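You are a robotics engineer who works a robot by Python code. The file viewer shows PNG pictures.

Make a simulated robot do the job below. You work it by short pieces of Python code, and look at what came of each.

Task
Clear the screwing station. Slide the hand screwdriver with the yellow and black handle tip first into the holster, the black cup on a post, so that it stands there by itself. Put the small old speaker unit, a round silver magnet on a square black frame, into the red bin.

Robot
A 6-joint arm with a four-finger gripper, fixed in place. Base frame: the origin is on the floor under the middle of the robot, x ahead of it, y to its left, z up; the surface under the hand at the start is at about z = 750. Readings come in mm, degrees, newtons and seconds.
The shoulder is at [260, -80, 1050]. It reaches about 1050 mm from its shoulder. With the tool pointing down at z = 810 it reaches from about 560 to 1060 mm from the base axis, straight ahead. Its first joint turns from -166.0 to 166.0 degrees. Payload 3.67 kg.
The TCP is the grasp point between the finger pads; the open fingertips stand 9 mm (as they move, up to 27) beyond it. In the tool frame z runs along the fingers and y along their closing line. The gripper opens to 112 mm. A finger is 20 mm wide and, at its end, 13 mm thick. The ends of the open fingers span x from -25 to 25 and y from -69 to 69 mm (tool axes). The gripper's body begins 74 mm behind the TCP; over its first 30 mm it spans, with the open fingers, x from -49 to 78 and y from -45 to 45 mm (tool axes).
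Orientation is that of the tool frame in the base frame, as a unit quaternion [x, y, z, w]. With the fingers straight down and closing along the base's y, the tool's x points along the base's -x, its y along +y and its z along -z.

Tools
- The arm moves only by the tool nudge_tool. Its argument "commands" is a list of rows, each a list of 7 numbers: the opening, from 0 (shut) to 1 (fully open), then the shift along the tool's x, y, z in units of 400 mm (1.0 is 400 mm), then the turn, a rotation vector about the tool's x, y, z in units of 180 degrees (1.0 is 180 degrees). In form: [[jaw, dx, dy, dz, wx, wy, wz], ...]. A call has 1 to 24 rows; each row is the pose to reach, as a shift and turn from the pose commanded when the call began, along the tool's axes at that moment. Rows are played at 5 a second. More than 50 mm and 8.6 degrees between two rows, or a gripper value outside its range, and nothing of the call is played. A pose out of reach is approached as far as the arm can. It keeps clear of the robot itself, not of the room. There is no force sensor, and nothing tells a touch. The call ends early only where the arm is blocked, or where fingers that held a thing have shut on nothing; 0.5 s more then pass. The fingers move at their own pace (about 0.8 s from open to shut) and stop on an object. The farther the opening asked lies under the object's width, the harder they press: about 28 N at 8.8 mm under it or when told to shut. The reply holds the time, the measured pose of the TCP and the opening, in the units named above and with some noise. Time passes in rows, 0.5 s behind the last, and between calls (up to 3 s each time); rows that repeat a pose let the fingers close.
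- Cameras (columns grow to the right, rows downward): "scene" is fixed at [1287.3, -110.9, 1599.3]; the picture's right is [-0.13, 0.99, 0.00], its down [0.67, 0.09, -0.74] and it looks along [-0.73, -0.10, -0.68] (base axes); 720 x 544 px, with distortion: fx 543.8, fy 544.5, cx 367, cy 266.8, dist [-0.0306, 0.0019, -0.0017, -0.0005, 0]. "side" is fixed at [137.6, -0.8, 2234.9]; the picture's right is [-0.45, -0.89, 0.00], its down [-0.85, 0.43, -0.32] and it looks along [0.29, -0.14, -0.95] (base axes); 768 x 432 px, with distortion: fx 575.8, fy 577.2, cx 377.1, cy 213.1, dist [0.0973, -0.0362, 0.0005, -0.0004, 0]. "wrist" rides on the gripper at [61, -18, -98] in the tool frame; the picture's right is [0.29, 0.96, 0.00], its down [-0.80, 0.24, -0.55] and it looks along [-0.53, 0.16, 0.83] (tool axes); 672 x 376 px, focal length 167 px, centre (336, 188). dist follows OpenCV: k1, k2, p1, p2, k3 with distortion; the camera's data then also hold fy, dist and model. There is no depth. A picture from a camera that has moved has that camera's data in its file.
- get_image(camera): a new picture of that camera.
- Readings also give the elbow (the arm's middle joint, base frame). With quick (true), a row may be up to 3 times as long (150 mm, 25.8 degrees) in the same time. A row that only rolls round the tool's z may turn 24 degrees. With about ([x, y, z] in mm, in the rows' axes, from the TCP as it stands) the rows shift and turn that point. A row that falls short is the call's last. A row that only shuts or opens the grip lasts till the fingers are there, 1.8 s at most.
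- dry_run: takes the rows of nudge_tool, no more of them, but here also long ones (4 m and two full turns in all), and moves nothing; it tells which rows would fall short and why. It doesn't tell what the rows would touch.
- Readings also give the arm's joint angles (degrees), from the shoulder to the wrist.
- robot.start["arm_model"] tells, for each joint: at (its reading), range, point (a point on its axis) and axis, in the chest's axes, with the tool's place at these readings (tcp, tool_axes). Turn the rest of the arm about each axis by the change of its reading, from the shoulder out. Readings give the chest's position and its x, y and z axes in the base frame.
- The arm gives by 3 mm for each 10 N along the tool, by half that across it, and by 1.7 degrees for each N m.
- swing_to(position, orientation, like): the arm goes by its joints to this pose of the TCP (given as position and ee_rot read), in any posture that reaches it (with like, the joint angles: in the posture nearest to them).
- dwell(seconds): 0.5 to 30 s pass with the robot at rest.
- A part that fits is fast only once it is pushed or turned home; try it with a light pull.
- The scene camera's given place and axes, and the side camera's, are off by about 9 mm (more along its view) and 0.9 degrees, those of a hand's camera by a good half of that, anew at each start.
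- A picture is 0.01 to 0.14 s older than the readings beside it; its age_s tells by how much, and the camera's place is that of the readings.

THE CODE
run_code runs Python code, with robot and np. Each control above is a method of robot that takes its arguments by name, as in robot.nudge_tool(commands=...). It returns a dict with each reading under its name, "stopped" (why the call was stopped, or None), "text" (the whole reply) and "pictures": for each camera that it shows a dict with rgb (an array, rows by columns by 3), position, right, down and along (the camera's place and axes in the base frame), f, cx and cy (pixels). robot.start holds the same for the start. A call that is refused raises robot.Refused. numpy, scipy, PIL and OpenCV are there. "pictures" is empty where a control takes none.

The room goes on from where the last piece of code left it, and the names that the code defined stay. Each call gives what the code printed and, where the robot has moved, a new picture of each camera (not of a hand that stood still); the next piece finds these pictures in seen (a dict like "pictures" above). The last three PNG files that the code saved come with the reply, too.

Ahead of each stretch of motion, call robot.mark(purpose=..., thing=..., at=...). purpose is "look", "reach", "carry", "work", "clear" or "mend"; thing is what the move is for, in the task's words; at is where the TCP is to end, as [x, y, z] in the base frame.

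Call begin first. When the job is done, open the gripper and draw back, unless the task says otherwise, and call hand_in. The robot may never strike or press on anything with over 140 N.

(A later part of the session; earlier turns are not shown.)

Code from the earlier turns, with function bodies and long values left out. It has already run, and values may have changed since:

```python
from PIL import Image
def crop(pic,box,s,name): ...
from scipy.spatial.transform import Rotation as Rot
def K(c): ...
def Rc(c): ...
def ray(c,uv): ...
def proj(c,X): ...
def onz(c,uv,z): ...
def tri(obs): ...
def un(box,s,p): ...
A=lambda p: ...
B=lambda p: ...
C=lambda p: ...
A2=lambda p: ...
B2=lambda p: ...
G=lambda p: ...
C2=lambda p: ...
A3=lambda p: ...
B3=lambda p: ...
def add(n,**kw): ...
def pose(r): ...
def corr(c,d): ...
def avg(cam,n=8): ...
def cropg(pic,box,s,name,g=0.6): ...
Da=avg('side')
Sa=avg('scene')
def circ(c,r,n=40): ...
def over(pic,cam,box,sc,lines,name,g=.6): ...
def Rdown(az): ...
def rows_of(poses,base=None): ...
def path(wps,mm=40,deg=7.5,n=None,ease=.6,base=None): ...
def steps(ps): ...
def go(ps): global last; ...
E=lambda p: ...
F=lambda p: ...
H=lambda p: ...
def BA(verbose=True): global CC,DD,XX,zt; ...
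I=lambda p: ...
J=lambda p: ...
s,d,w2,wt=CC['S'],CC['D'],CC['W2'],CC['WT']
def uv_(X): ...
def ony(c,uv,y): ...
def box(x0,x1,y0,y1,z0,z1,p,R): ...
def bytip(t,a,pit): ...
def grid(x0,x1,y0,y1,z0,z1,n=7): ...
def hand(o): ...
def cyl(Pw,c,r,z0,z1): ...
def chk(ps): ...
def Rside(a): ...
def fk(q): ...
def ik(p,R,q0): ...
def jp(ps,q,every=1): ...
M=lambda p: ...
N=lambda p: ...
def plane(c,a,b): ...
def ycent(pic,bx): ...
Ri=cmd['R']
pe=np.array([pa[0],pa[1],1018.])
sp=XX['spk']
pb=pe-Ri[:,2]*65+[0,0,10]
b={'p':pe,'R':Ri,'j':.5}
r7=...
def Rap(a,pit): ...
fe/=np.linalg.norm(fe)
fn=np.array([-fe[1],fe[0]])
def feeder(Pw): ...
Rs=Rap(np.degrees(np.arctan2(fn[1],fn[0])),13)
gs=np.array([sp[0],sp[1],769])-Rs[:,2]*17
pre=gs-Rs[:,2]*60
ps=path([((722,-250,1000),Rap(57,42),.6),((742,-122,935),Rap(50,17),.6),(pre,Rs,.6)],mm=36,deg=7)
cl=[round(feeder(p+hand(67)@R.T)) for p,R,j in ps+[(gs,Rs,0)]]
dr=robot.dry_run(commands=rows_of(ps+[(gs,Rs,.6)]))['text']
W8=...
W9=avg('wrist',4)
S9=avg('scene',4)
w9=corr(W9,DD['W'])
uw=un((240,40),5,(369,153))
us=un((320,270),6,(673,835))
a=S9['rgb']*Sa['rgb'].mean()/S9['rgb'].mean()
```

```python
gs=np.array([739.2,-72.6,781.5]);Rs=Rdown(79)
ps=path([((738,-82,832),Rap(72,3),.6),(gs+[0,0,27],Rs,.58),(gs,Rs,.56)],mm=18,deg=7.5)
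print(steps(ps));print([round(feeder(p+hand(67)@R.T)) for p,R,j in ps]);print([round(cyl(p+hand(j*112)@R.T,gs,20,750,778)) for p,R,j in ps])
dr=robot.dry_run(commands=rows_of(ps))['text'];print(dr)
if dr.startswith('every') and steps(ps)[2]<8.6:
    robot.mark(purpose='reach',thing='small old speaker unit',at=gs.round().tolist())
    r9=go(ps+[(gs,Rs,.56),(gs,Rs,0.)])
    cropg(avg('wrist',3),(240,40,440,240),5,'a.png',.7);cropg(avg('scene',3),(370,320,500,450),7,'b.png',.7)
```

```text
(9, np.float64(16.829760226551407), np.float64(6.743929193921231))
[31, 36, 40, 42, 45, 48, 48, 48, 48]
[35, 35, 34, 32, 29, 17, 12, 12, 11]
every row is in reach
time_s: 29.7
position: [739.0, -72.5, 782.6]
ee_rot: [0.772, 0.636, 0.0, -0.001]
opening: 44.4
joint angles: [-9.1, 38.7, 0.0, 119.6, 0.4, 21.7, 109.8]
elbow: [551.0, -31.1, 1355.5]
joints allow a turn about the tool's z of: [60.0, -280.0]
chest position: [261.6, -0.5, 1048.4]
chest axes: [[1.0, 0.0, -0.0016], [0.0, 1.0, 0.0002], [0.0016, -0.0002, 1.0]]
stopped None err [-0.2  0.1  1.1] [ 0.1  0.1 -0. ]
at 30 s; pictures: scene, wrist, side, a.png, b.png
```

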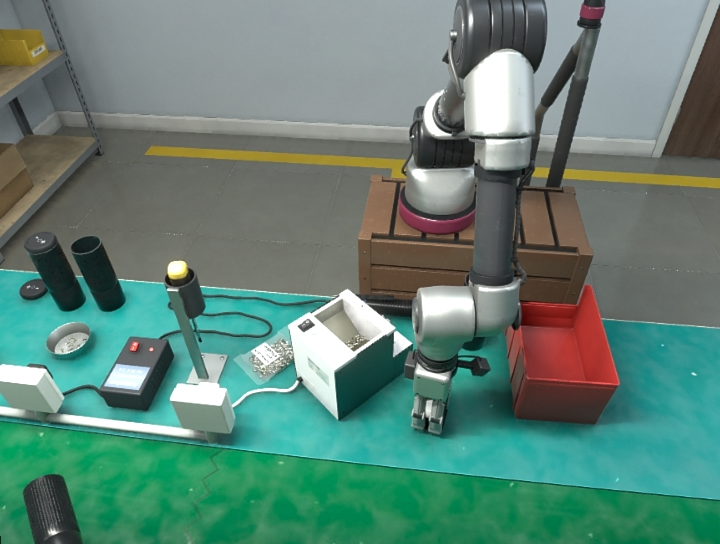

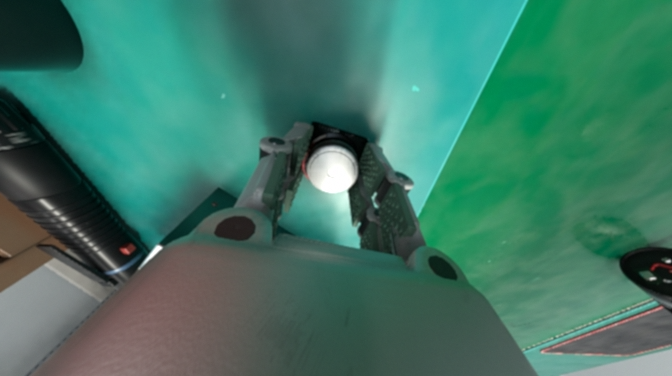

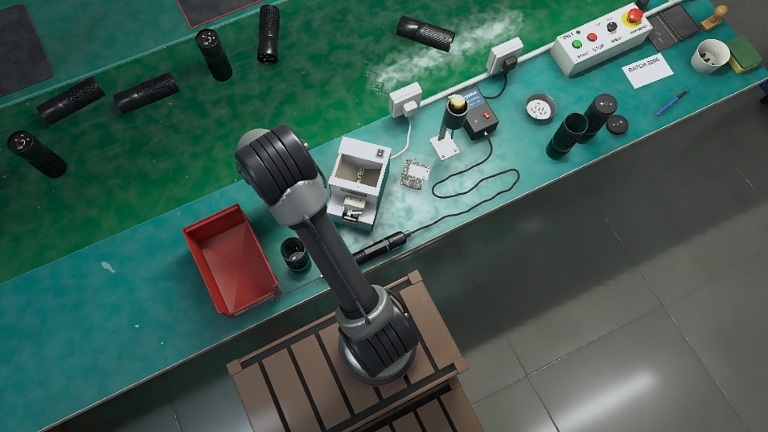

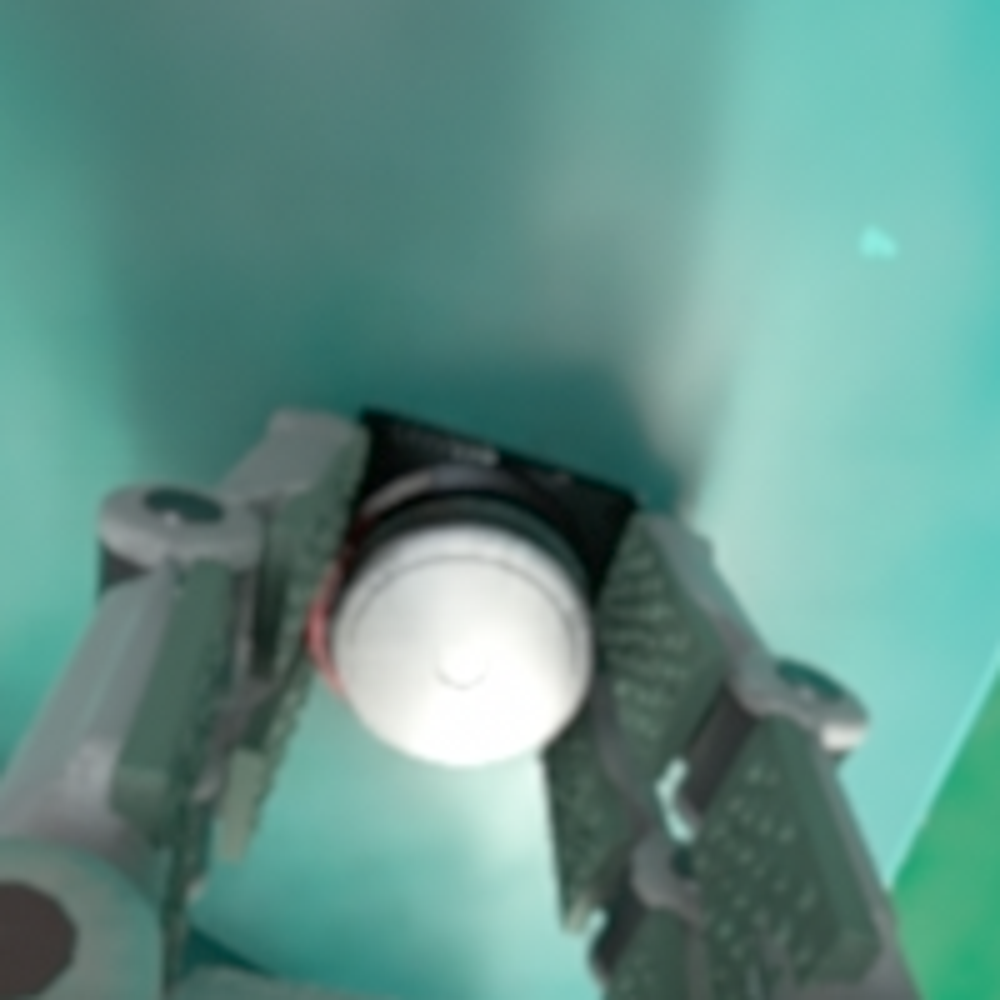

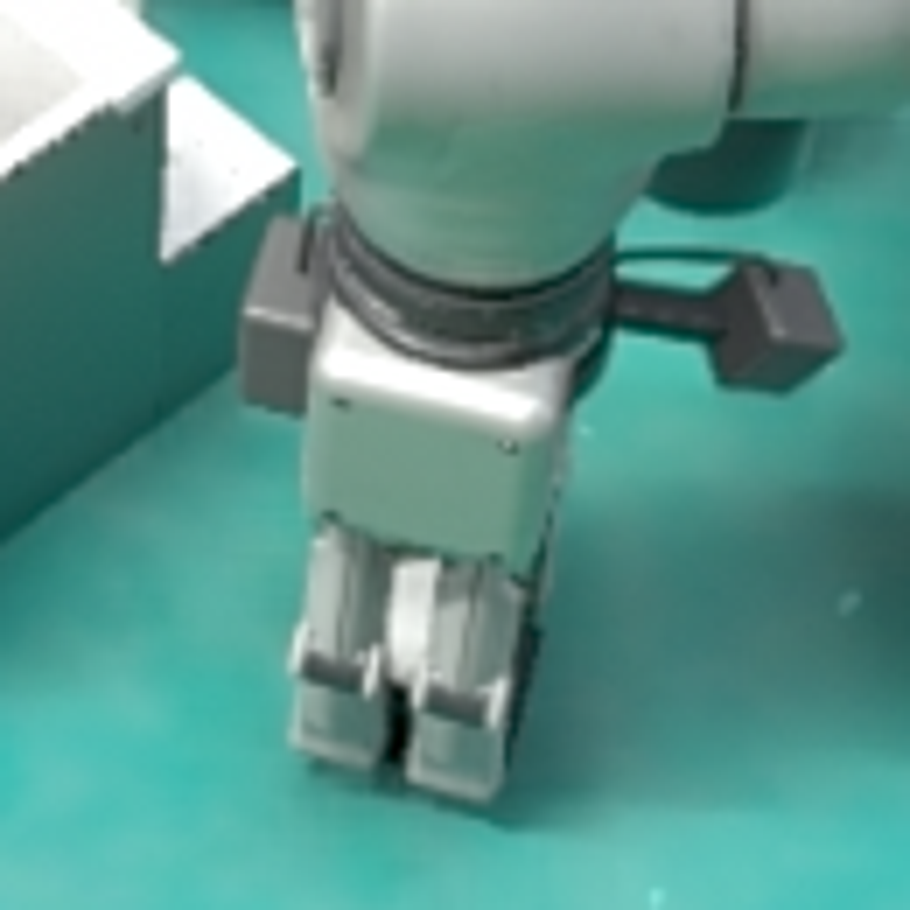

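```python
Rb=Rdown(172)
ps=path([((738,-66,850),Rdown(88),0),((712,-10,935),Rdown(116),0),((660,105,950),Rdown(156),0),((635,146,912),Rb,0)],mm=34,deg=7.5)
print(steps(ps));print(np.array([p for p,R,j in ps]))
print([round(min(feeder(p+hand(45)@R.T),cyl(p+hand(45)@R.T,XX['tube3'],31,750,912))) for p,R,j in ps])
dr=robot.dry_run(commands=rows_of(ps+[((635,146,785),Rb,0)]))['text'];print(dr)
if dr.startswith('every') and steps(ps)[2]<8.6:
    robot.mark(purpose='carry',thing='small old speaker unit into the red bin',at=[635,146,786])
    r10=go(ps)
    W10=avg('wrist',3);w10=corr(W10,DD['W'])
    rim=np.array([XX['binA'],XX['binB'],[494.5,215.3,874],[496.7,72.6,874],XX['binA']])
    over(W10,w10,(0,0,672,376),2,[rim,[[635,146,753]]],'a.png',.7);cropg(avg('scene',3),(470,240,650,440),5,'b.png',.7)
```

```text
(16, np.float64(30.169048957678857), np.float64(7.571249875338283))
[[739.2 -72.4 793.7]
 [738.8 -70.5 818.7]
 [738.1 -66.3 848.1]
 [735.2 -58.5 874.9]
 [728.9 -45.  901.1]
 [720.8 -28.4 922.5]
 [712.6 -11.4 934.5]
 [704.8   6.1 939.2]
 [696.3  25.9 943.1]
 [687.3  46.9 946.1]
 [677.9  68.3 948.4]
 [668.1  89.2 949.7]
 [658.1 108.6 949.6]
 [647.4 126.7 936.4]
 [639.  139.9 919.9]
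 [635.  146.  912. ]]
[49, 50, 57, 61, 67, 78, 88, 84, 77, 74, 74, 77, 82, 87, 88, 89]
every row is in reach
time_s: 33.4
position: [633.2, 146.8, 914.5]
ee_rot: [0.069, 0.998, -0.001, 0.0]
opening: 44.4
joint angles: [-40.5, 19.6, 0.0, 125.1, -0.2, 35.4, 48.6]
elbow: [398.2, 36.1, 1436.1]
joints allow a turn about the tool's z of: [120.0, -220.0]
chest position: [261.2, 1.3, 1050.1]
chest axes: [[1.0, -0.0001, -0.0014], [0.0001, 1.0, -0.0003], [0.0014, 0.0003, 1.0]]
stopped None err [-1.8  0.8  2.5] [-0.1  0.   0.1]
at 33 s; pictures: scene, wrist, side, a.png, b.png
```

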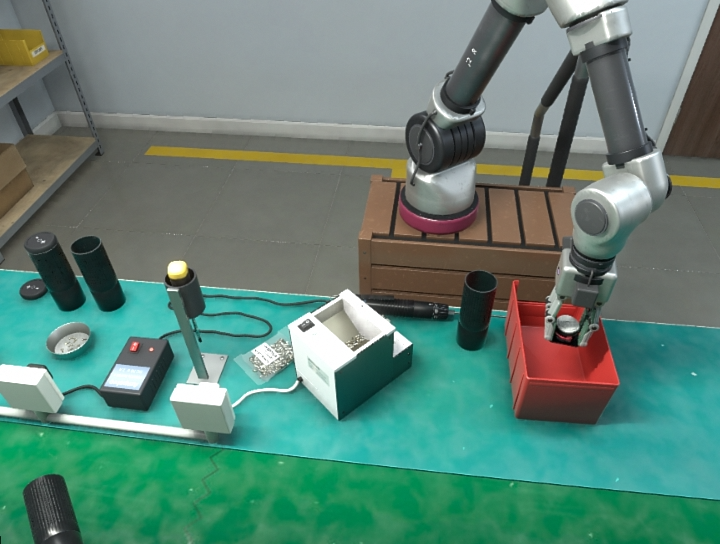

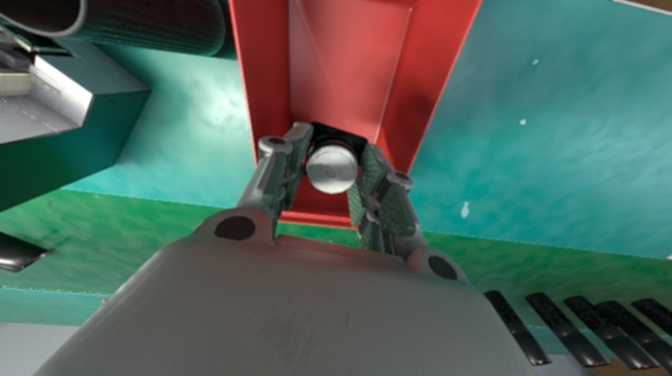

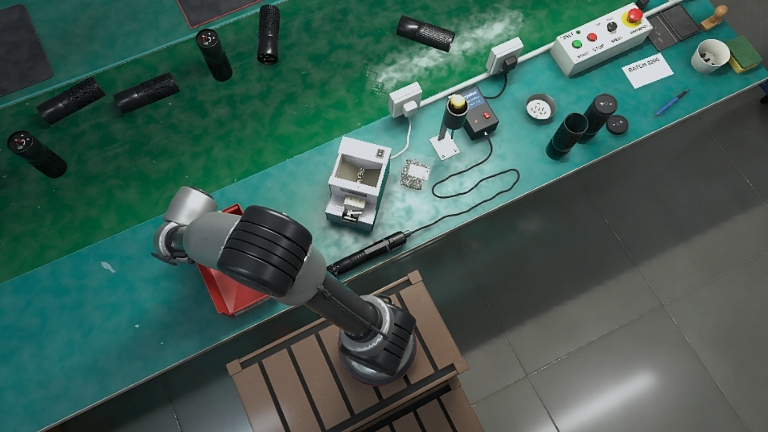

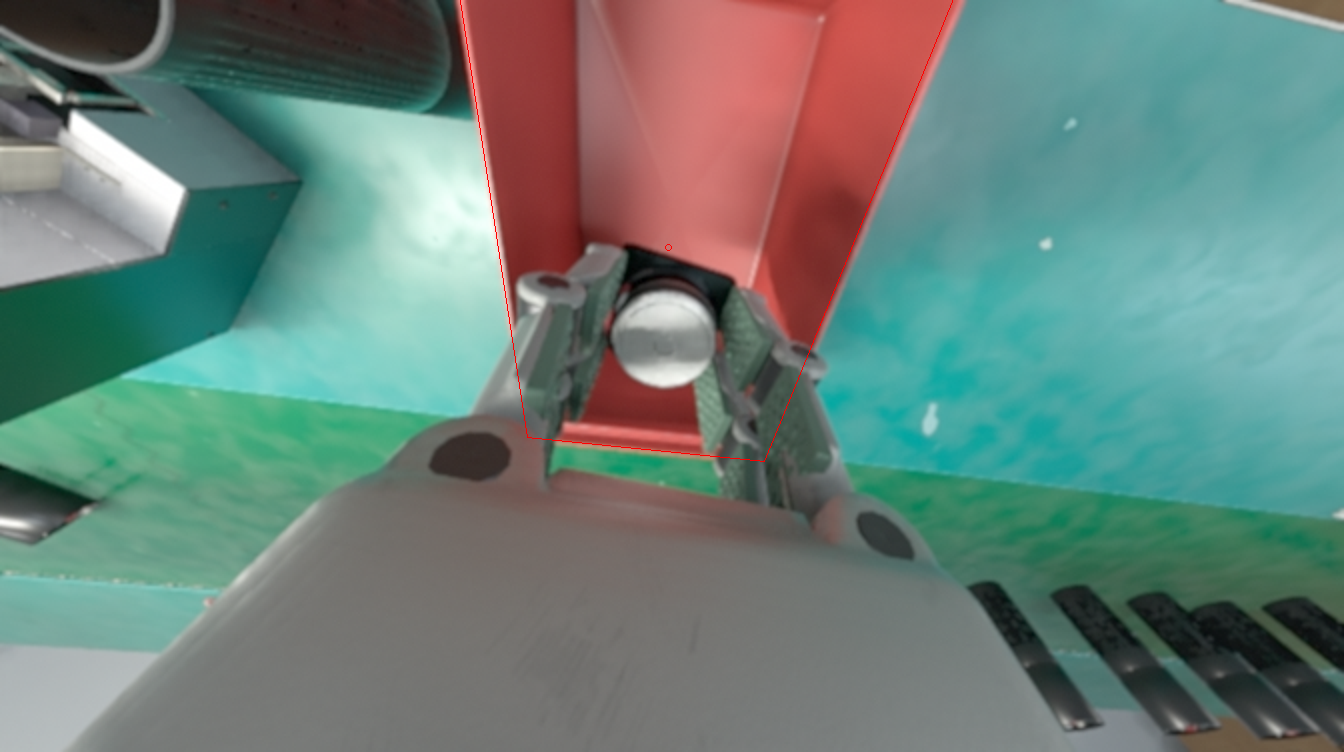

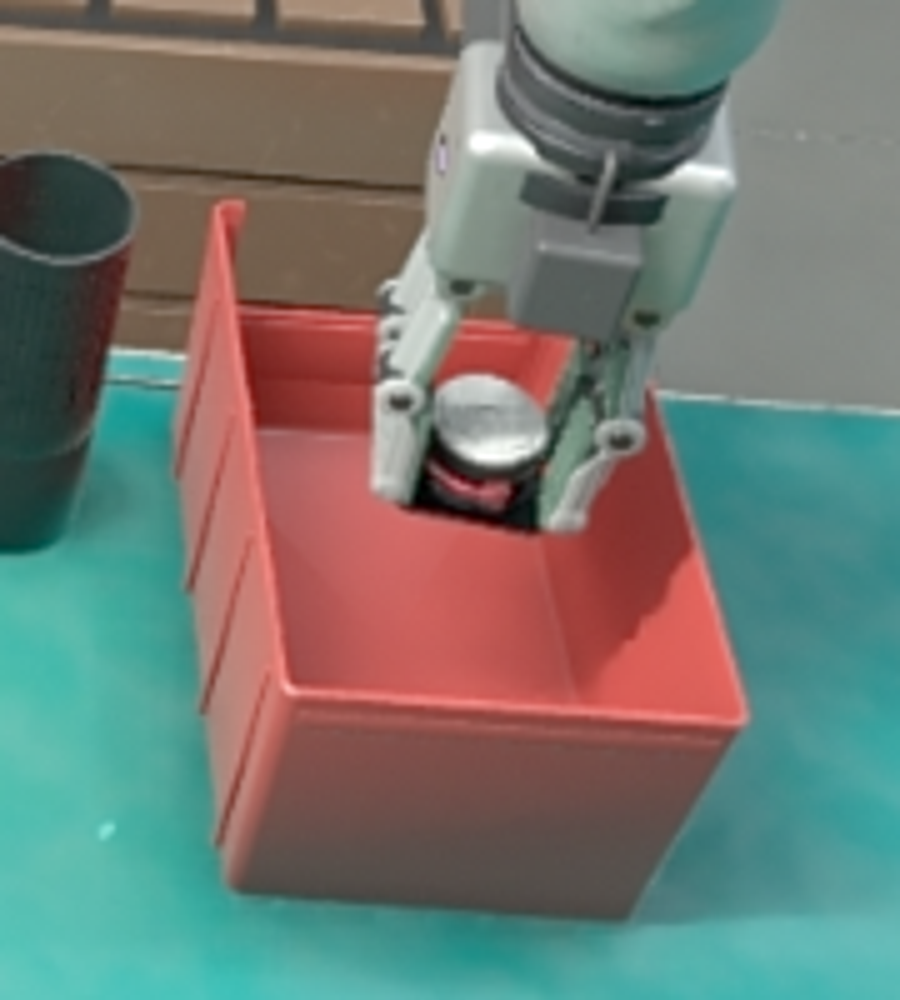

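```python
fl=tri([(w10,(410.8,8.8)),(s,A2((932,274)))]);print(fl)
zf=float(np.clip(fl[0][2],752.5,757))
pz=np.array([630,146.5,781.5+(zf-750)+.5]);Rb2=Rdown(178)
ps=path([(pz,Rb2,0)],n=8)
dr=robot.dry_run(commands=rows_of(ps))['text'];print(dr,pz)
if dr.startswith('every') and fl[0][2]<760:
    robot.mark(purpose='carry',thing='small old speaker unit into the red bin',at=pz.round().tolist())
    r11=go(ps)
    if r11['stopped'] is None:
        pu=np.array([630,146.5,985.])
        robot.mark(purpose='clear',thing='small old speaker unit in the red bin',at=pu.round().tolist())
        b={'p':pz,'R':Rb2,'j':.53}
        r12=go([(pz,Rb2,.53)]+path([((630,146.5,915),Rb2,.53),(pu,Rb2,1.)],n=9,base=b))
        S12=avg('scene',4);D12=avg('side',4)
        cropg(S12,(130,230,250,380),6,'a.png',.7)
        a=S12['rgb']*Sa['rgb'].mean()/S12['rgb'].mean()
        Image.fromarray(np.clip(np.abs(a-Sa['rgb'])*3,0,255).astype(np.uint8)).resize((1080,816)).save('b.png')
        a=D12['rgb']*Da['rgb'].mean()/D12['rgb'].mean()
        Image.fromarray(np.clip(np.abs(a-Da['rgb'])*3,0,255).astype(np.uint8)).resize((1152,648)).save('c.png')
```

```text
(array([503.8, 210.2, 760. ]), array([0.3, 0.3]))
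every row is in reach [630.  146.5 789. ]
at 33 s; pictures: scene, wrist, side
```

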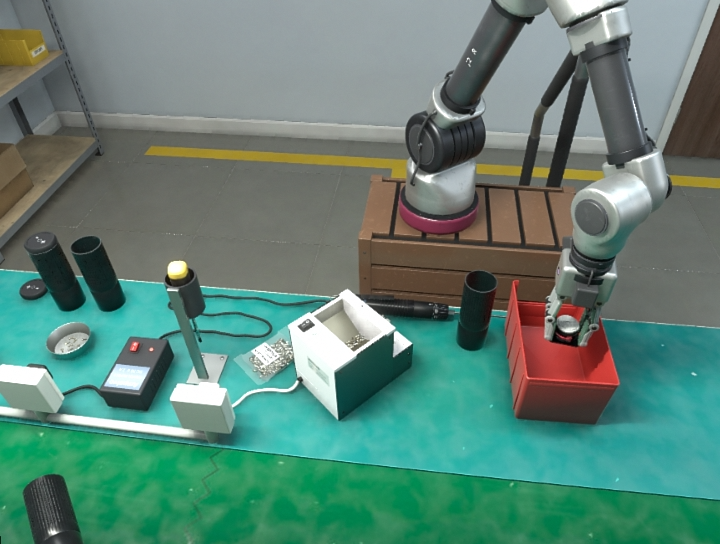

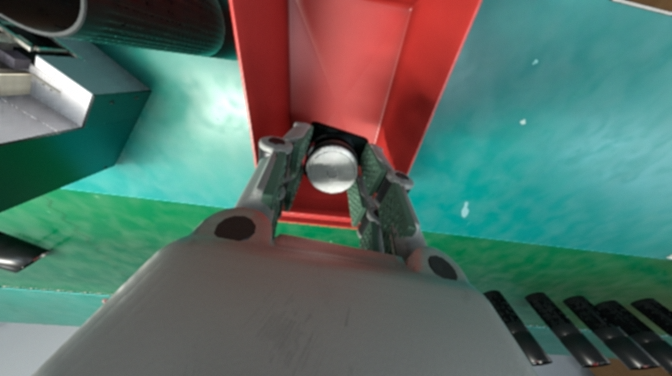

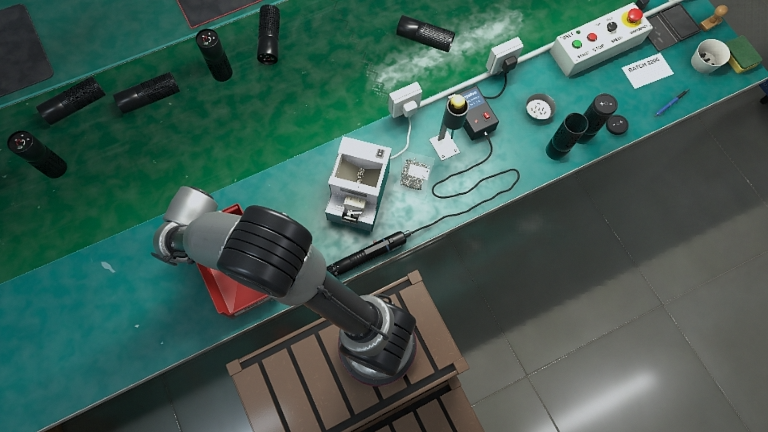

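```python
robot.mark(purpose='carry',thing='small old speaker unit into the red bin',at=pz.round().tolist())
r11=go(ps)
if r11['stopped'] is None:
    pu=np.array([630,146.5,985.])
    robot.mark(purpose='clear',thing='small old speaker unit in the red bin',at=pu.round().tolist())
    b={'p':pz,'R':Rb2,'j':.53}
    r12=go([(pz,Rb2,.53)]+path([((630,146.5,915),Rb2,.53),(pu,Rb2,1.)],n=9,base=b))
    S12=avg('scene',4);D12=avg('side',4)
    cropg(S12,(130,230,250,380),6,'a.png',.7)
    a=S12['rgb']*Sa['rgb'].mean()/S12['rgb'].mean()
    Image.fromarray(np.clip(np.abs(a-Sa['rgb'])*3,0,255).astype(np.uint8)).resize((1080,816)).save('b.png')
    a=D12['rgb']*Da['rgb'].mean()/D12['rgb'].mean()
    Image.fromarray(np.clip(np.abs(a-Da['rgb'])*3,0,255).astype(np.uint8)).resize((1152,648)).save('c.png')
```

```text
time_s: 35.3
position: [629.8, 148.4, 791.4]
ee_rot: [0.018, 1.0, -0.001, -0.001]
opening: 44.4
joint angles: [-40.8, 35.0, 0.0, 127.3, -0.1, 17.8, 42.9]
elbow: [468.1, 100.0, 1378.1]
joints allow a turn about the tool's z of: [130.0, -210.0]
chest position: [261.3, 1.5, 1050.0]
chest axes: [[1.0, 0.0, -0.0015], [0.0, 1.0, -0.0005], [0.0015, 0.0005, 1.0]]
stopped None err [-0.2  1.9  2.4] [-0.1  0.1 -0.1]
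time_s: 38.2
position: [629.9, 148.4, 989.6]
ee_rot: [0.017, 1.0, 0.002, 0.002]
opening: 111.6
joint angles: [-40.9, 11.8, 0.0, 121.8, 0.0, 46.0, 42.9]
elbow: [353.7, 4.2, 1458.1]
joints allow a turn about the tool's z of: [130.0, -210.0]
chest position: [261.2, 1.3, 1050.1]
chest axes: [[1.0, 0.0, -0.0014], [0.0, 1.0, -0.0002], [0.0014, 0.0002, 1.0]]
stopped None err [-0.1  1.9  4.6] [ 0.2 -0.2  0.1]
at 38 s; pictures: scene, wrist, side, a.png, b.png, c.png
```

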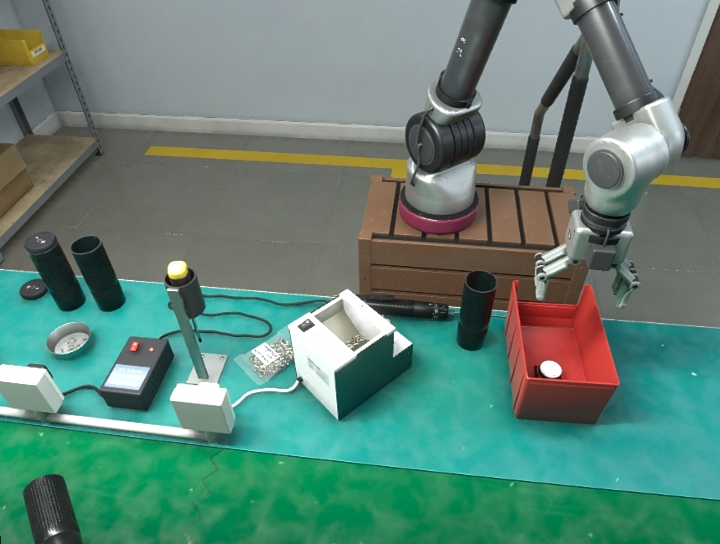

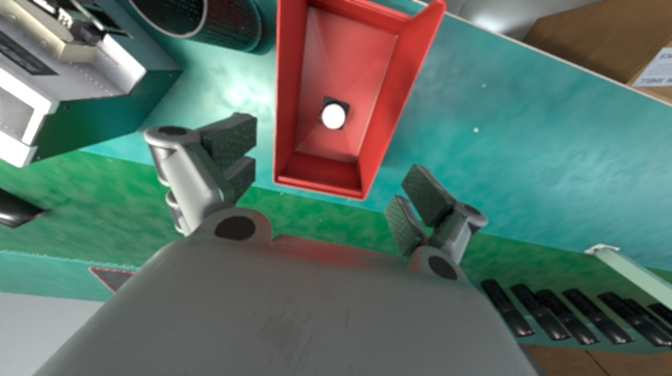

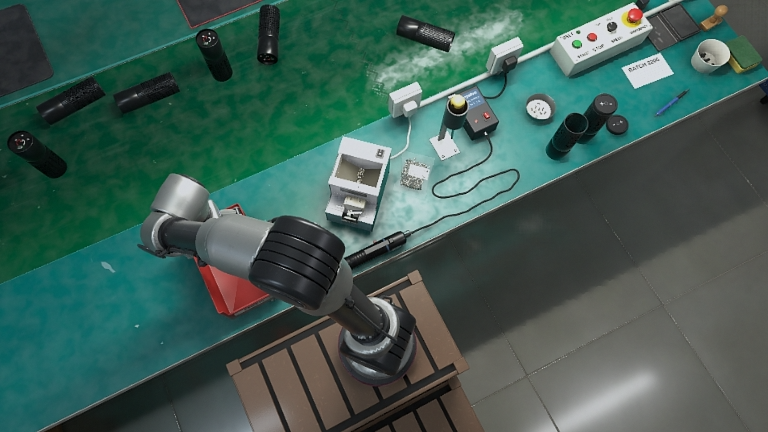

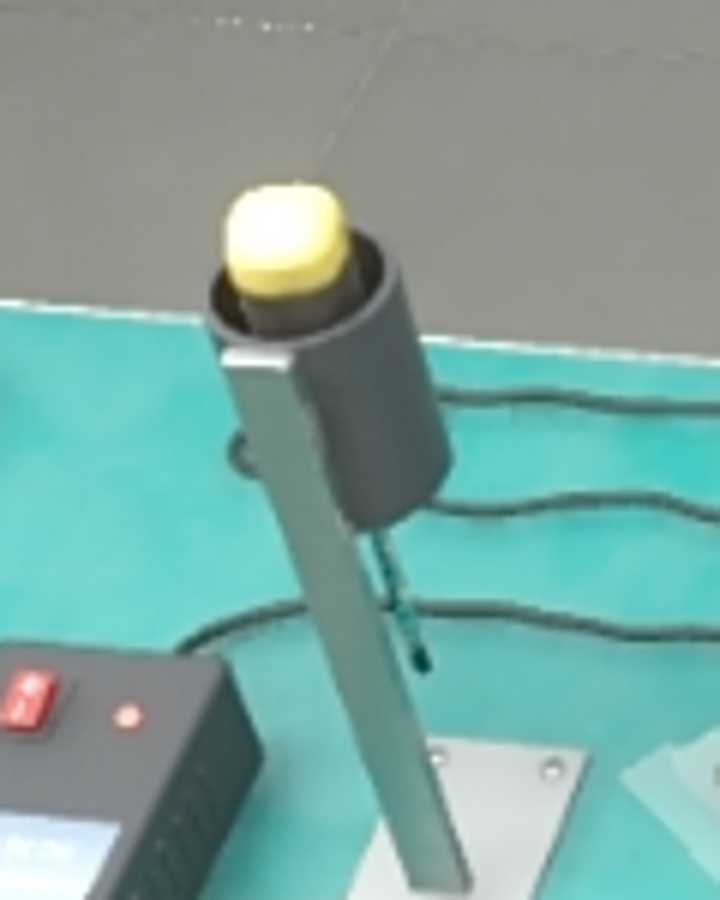

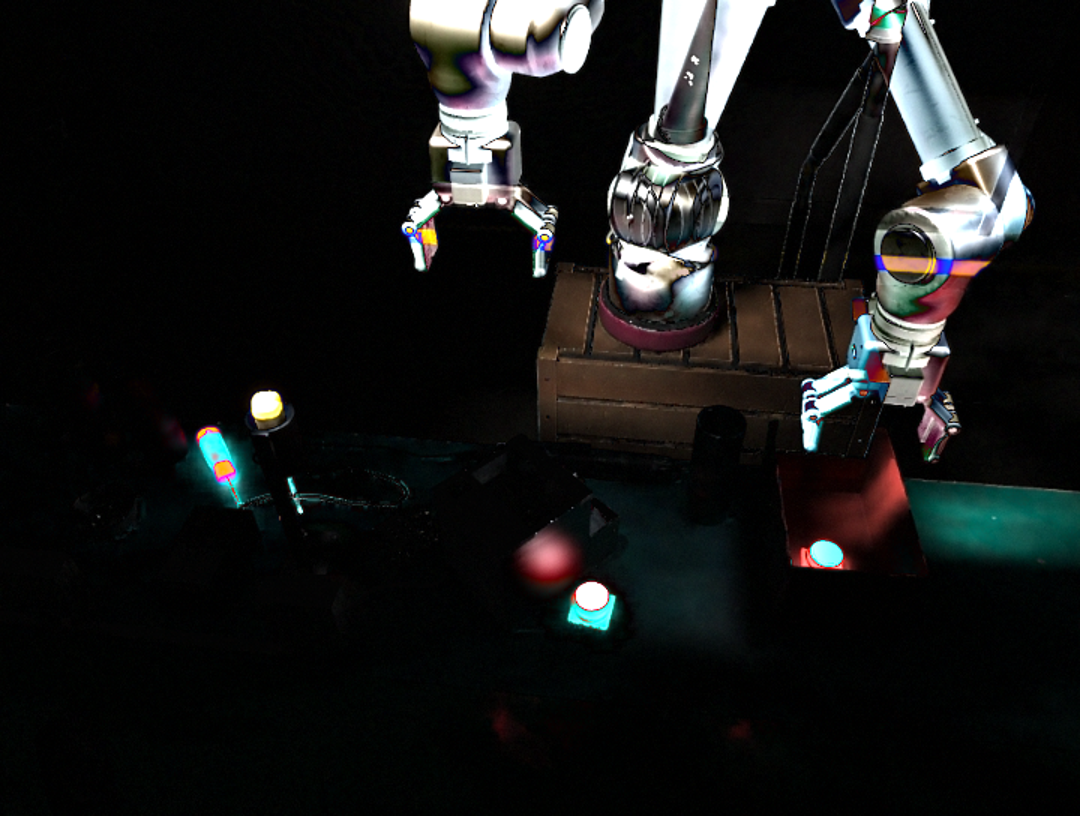

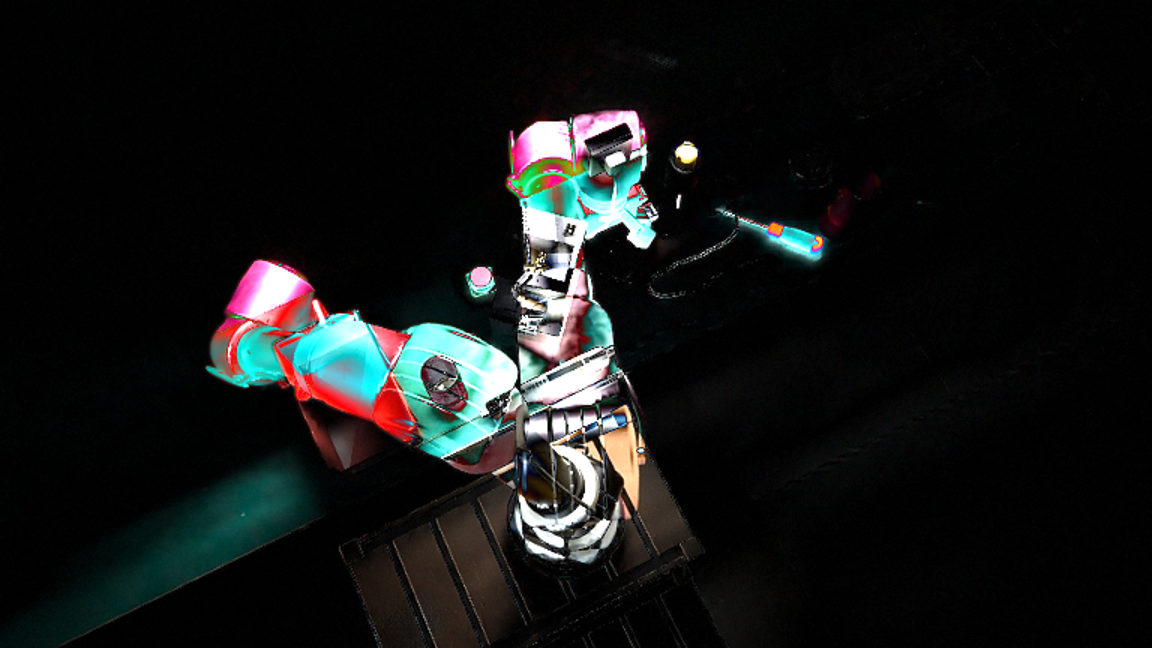

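Request:
hand_in()

```text
Handed in.
```

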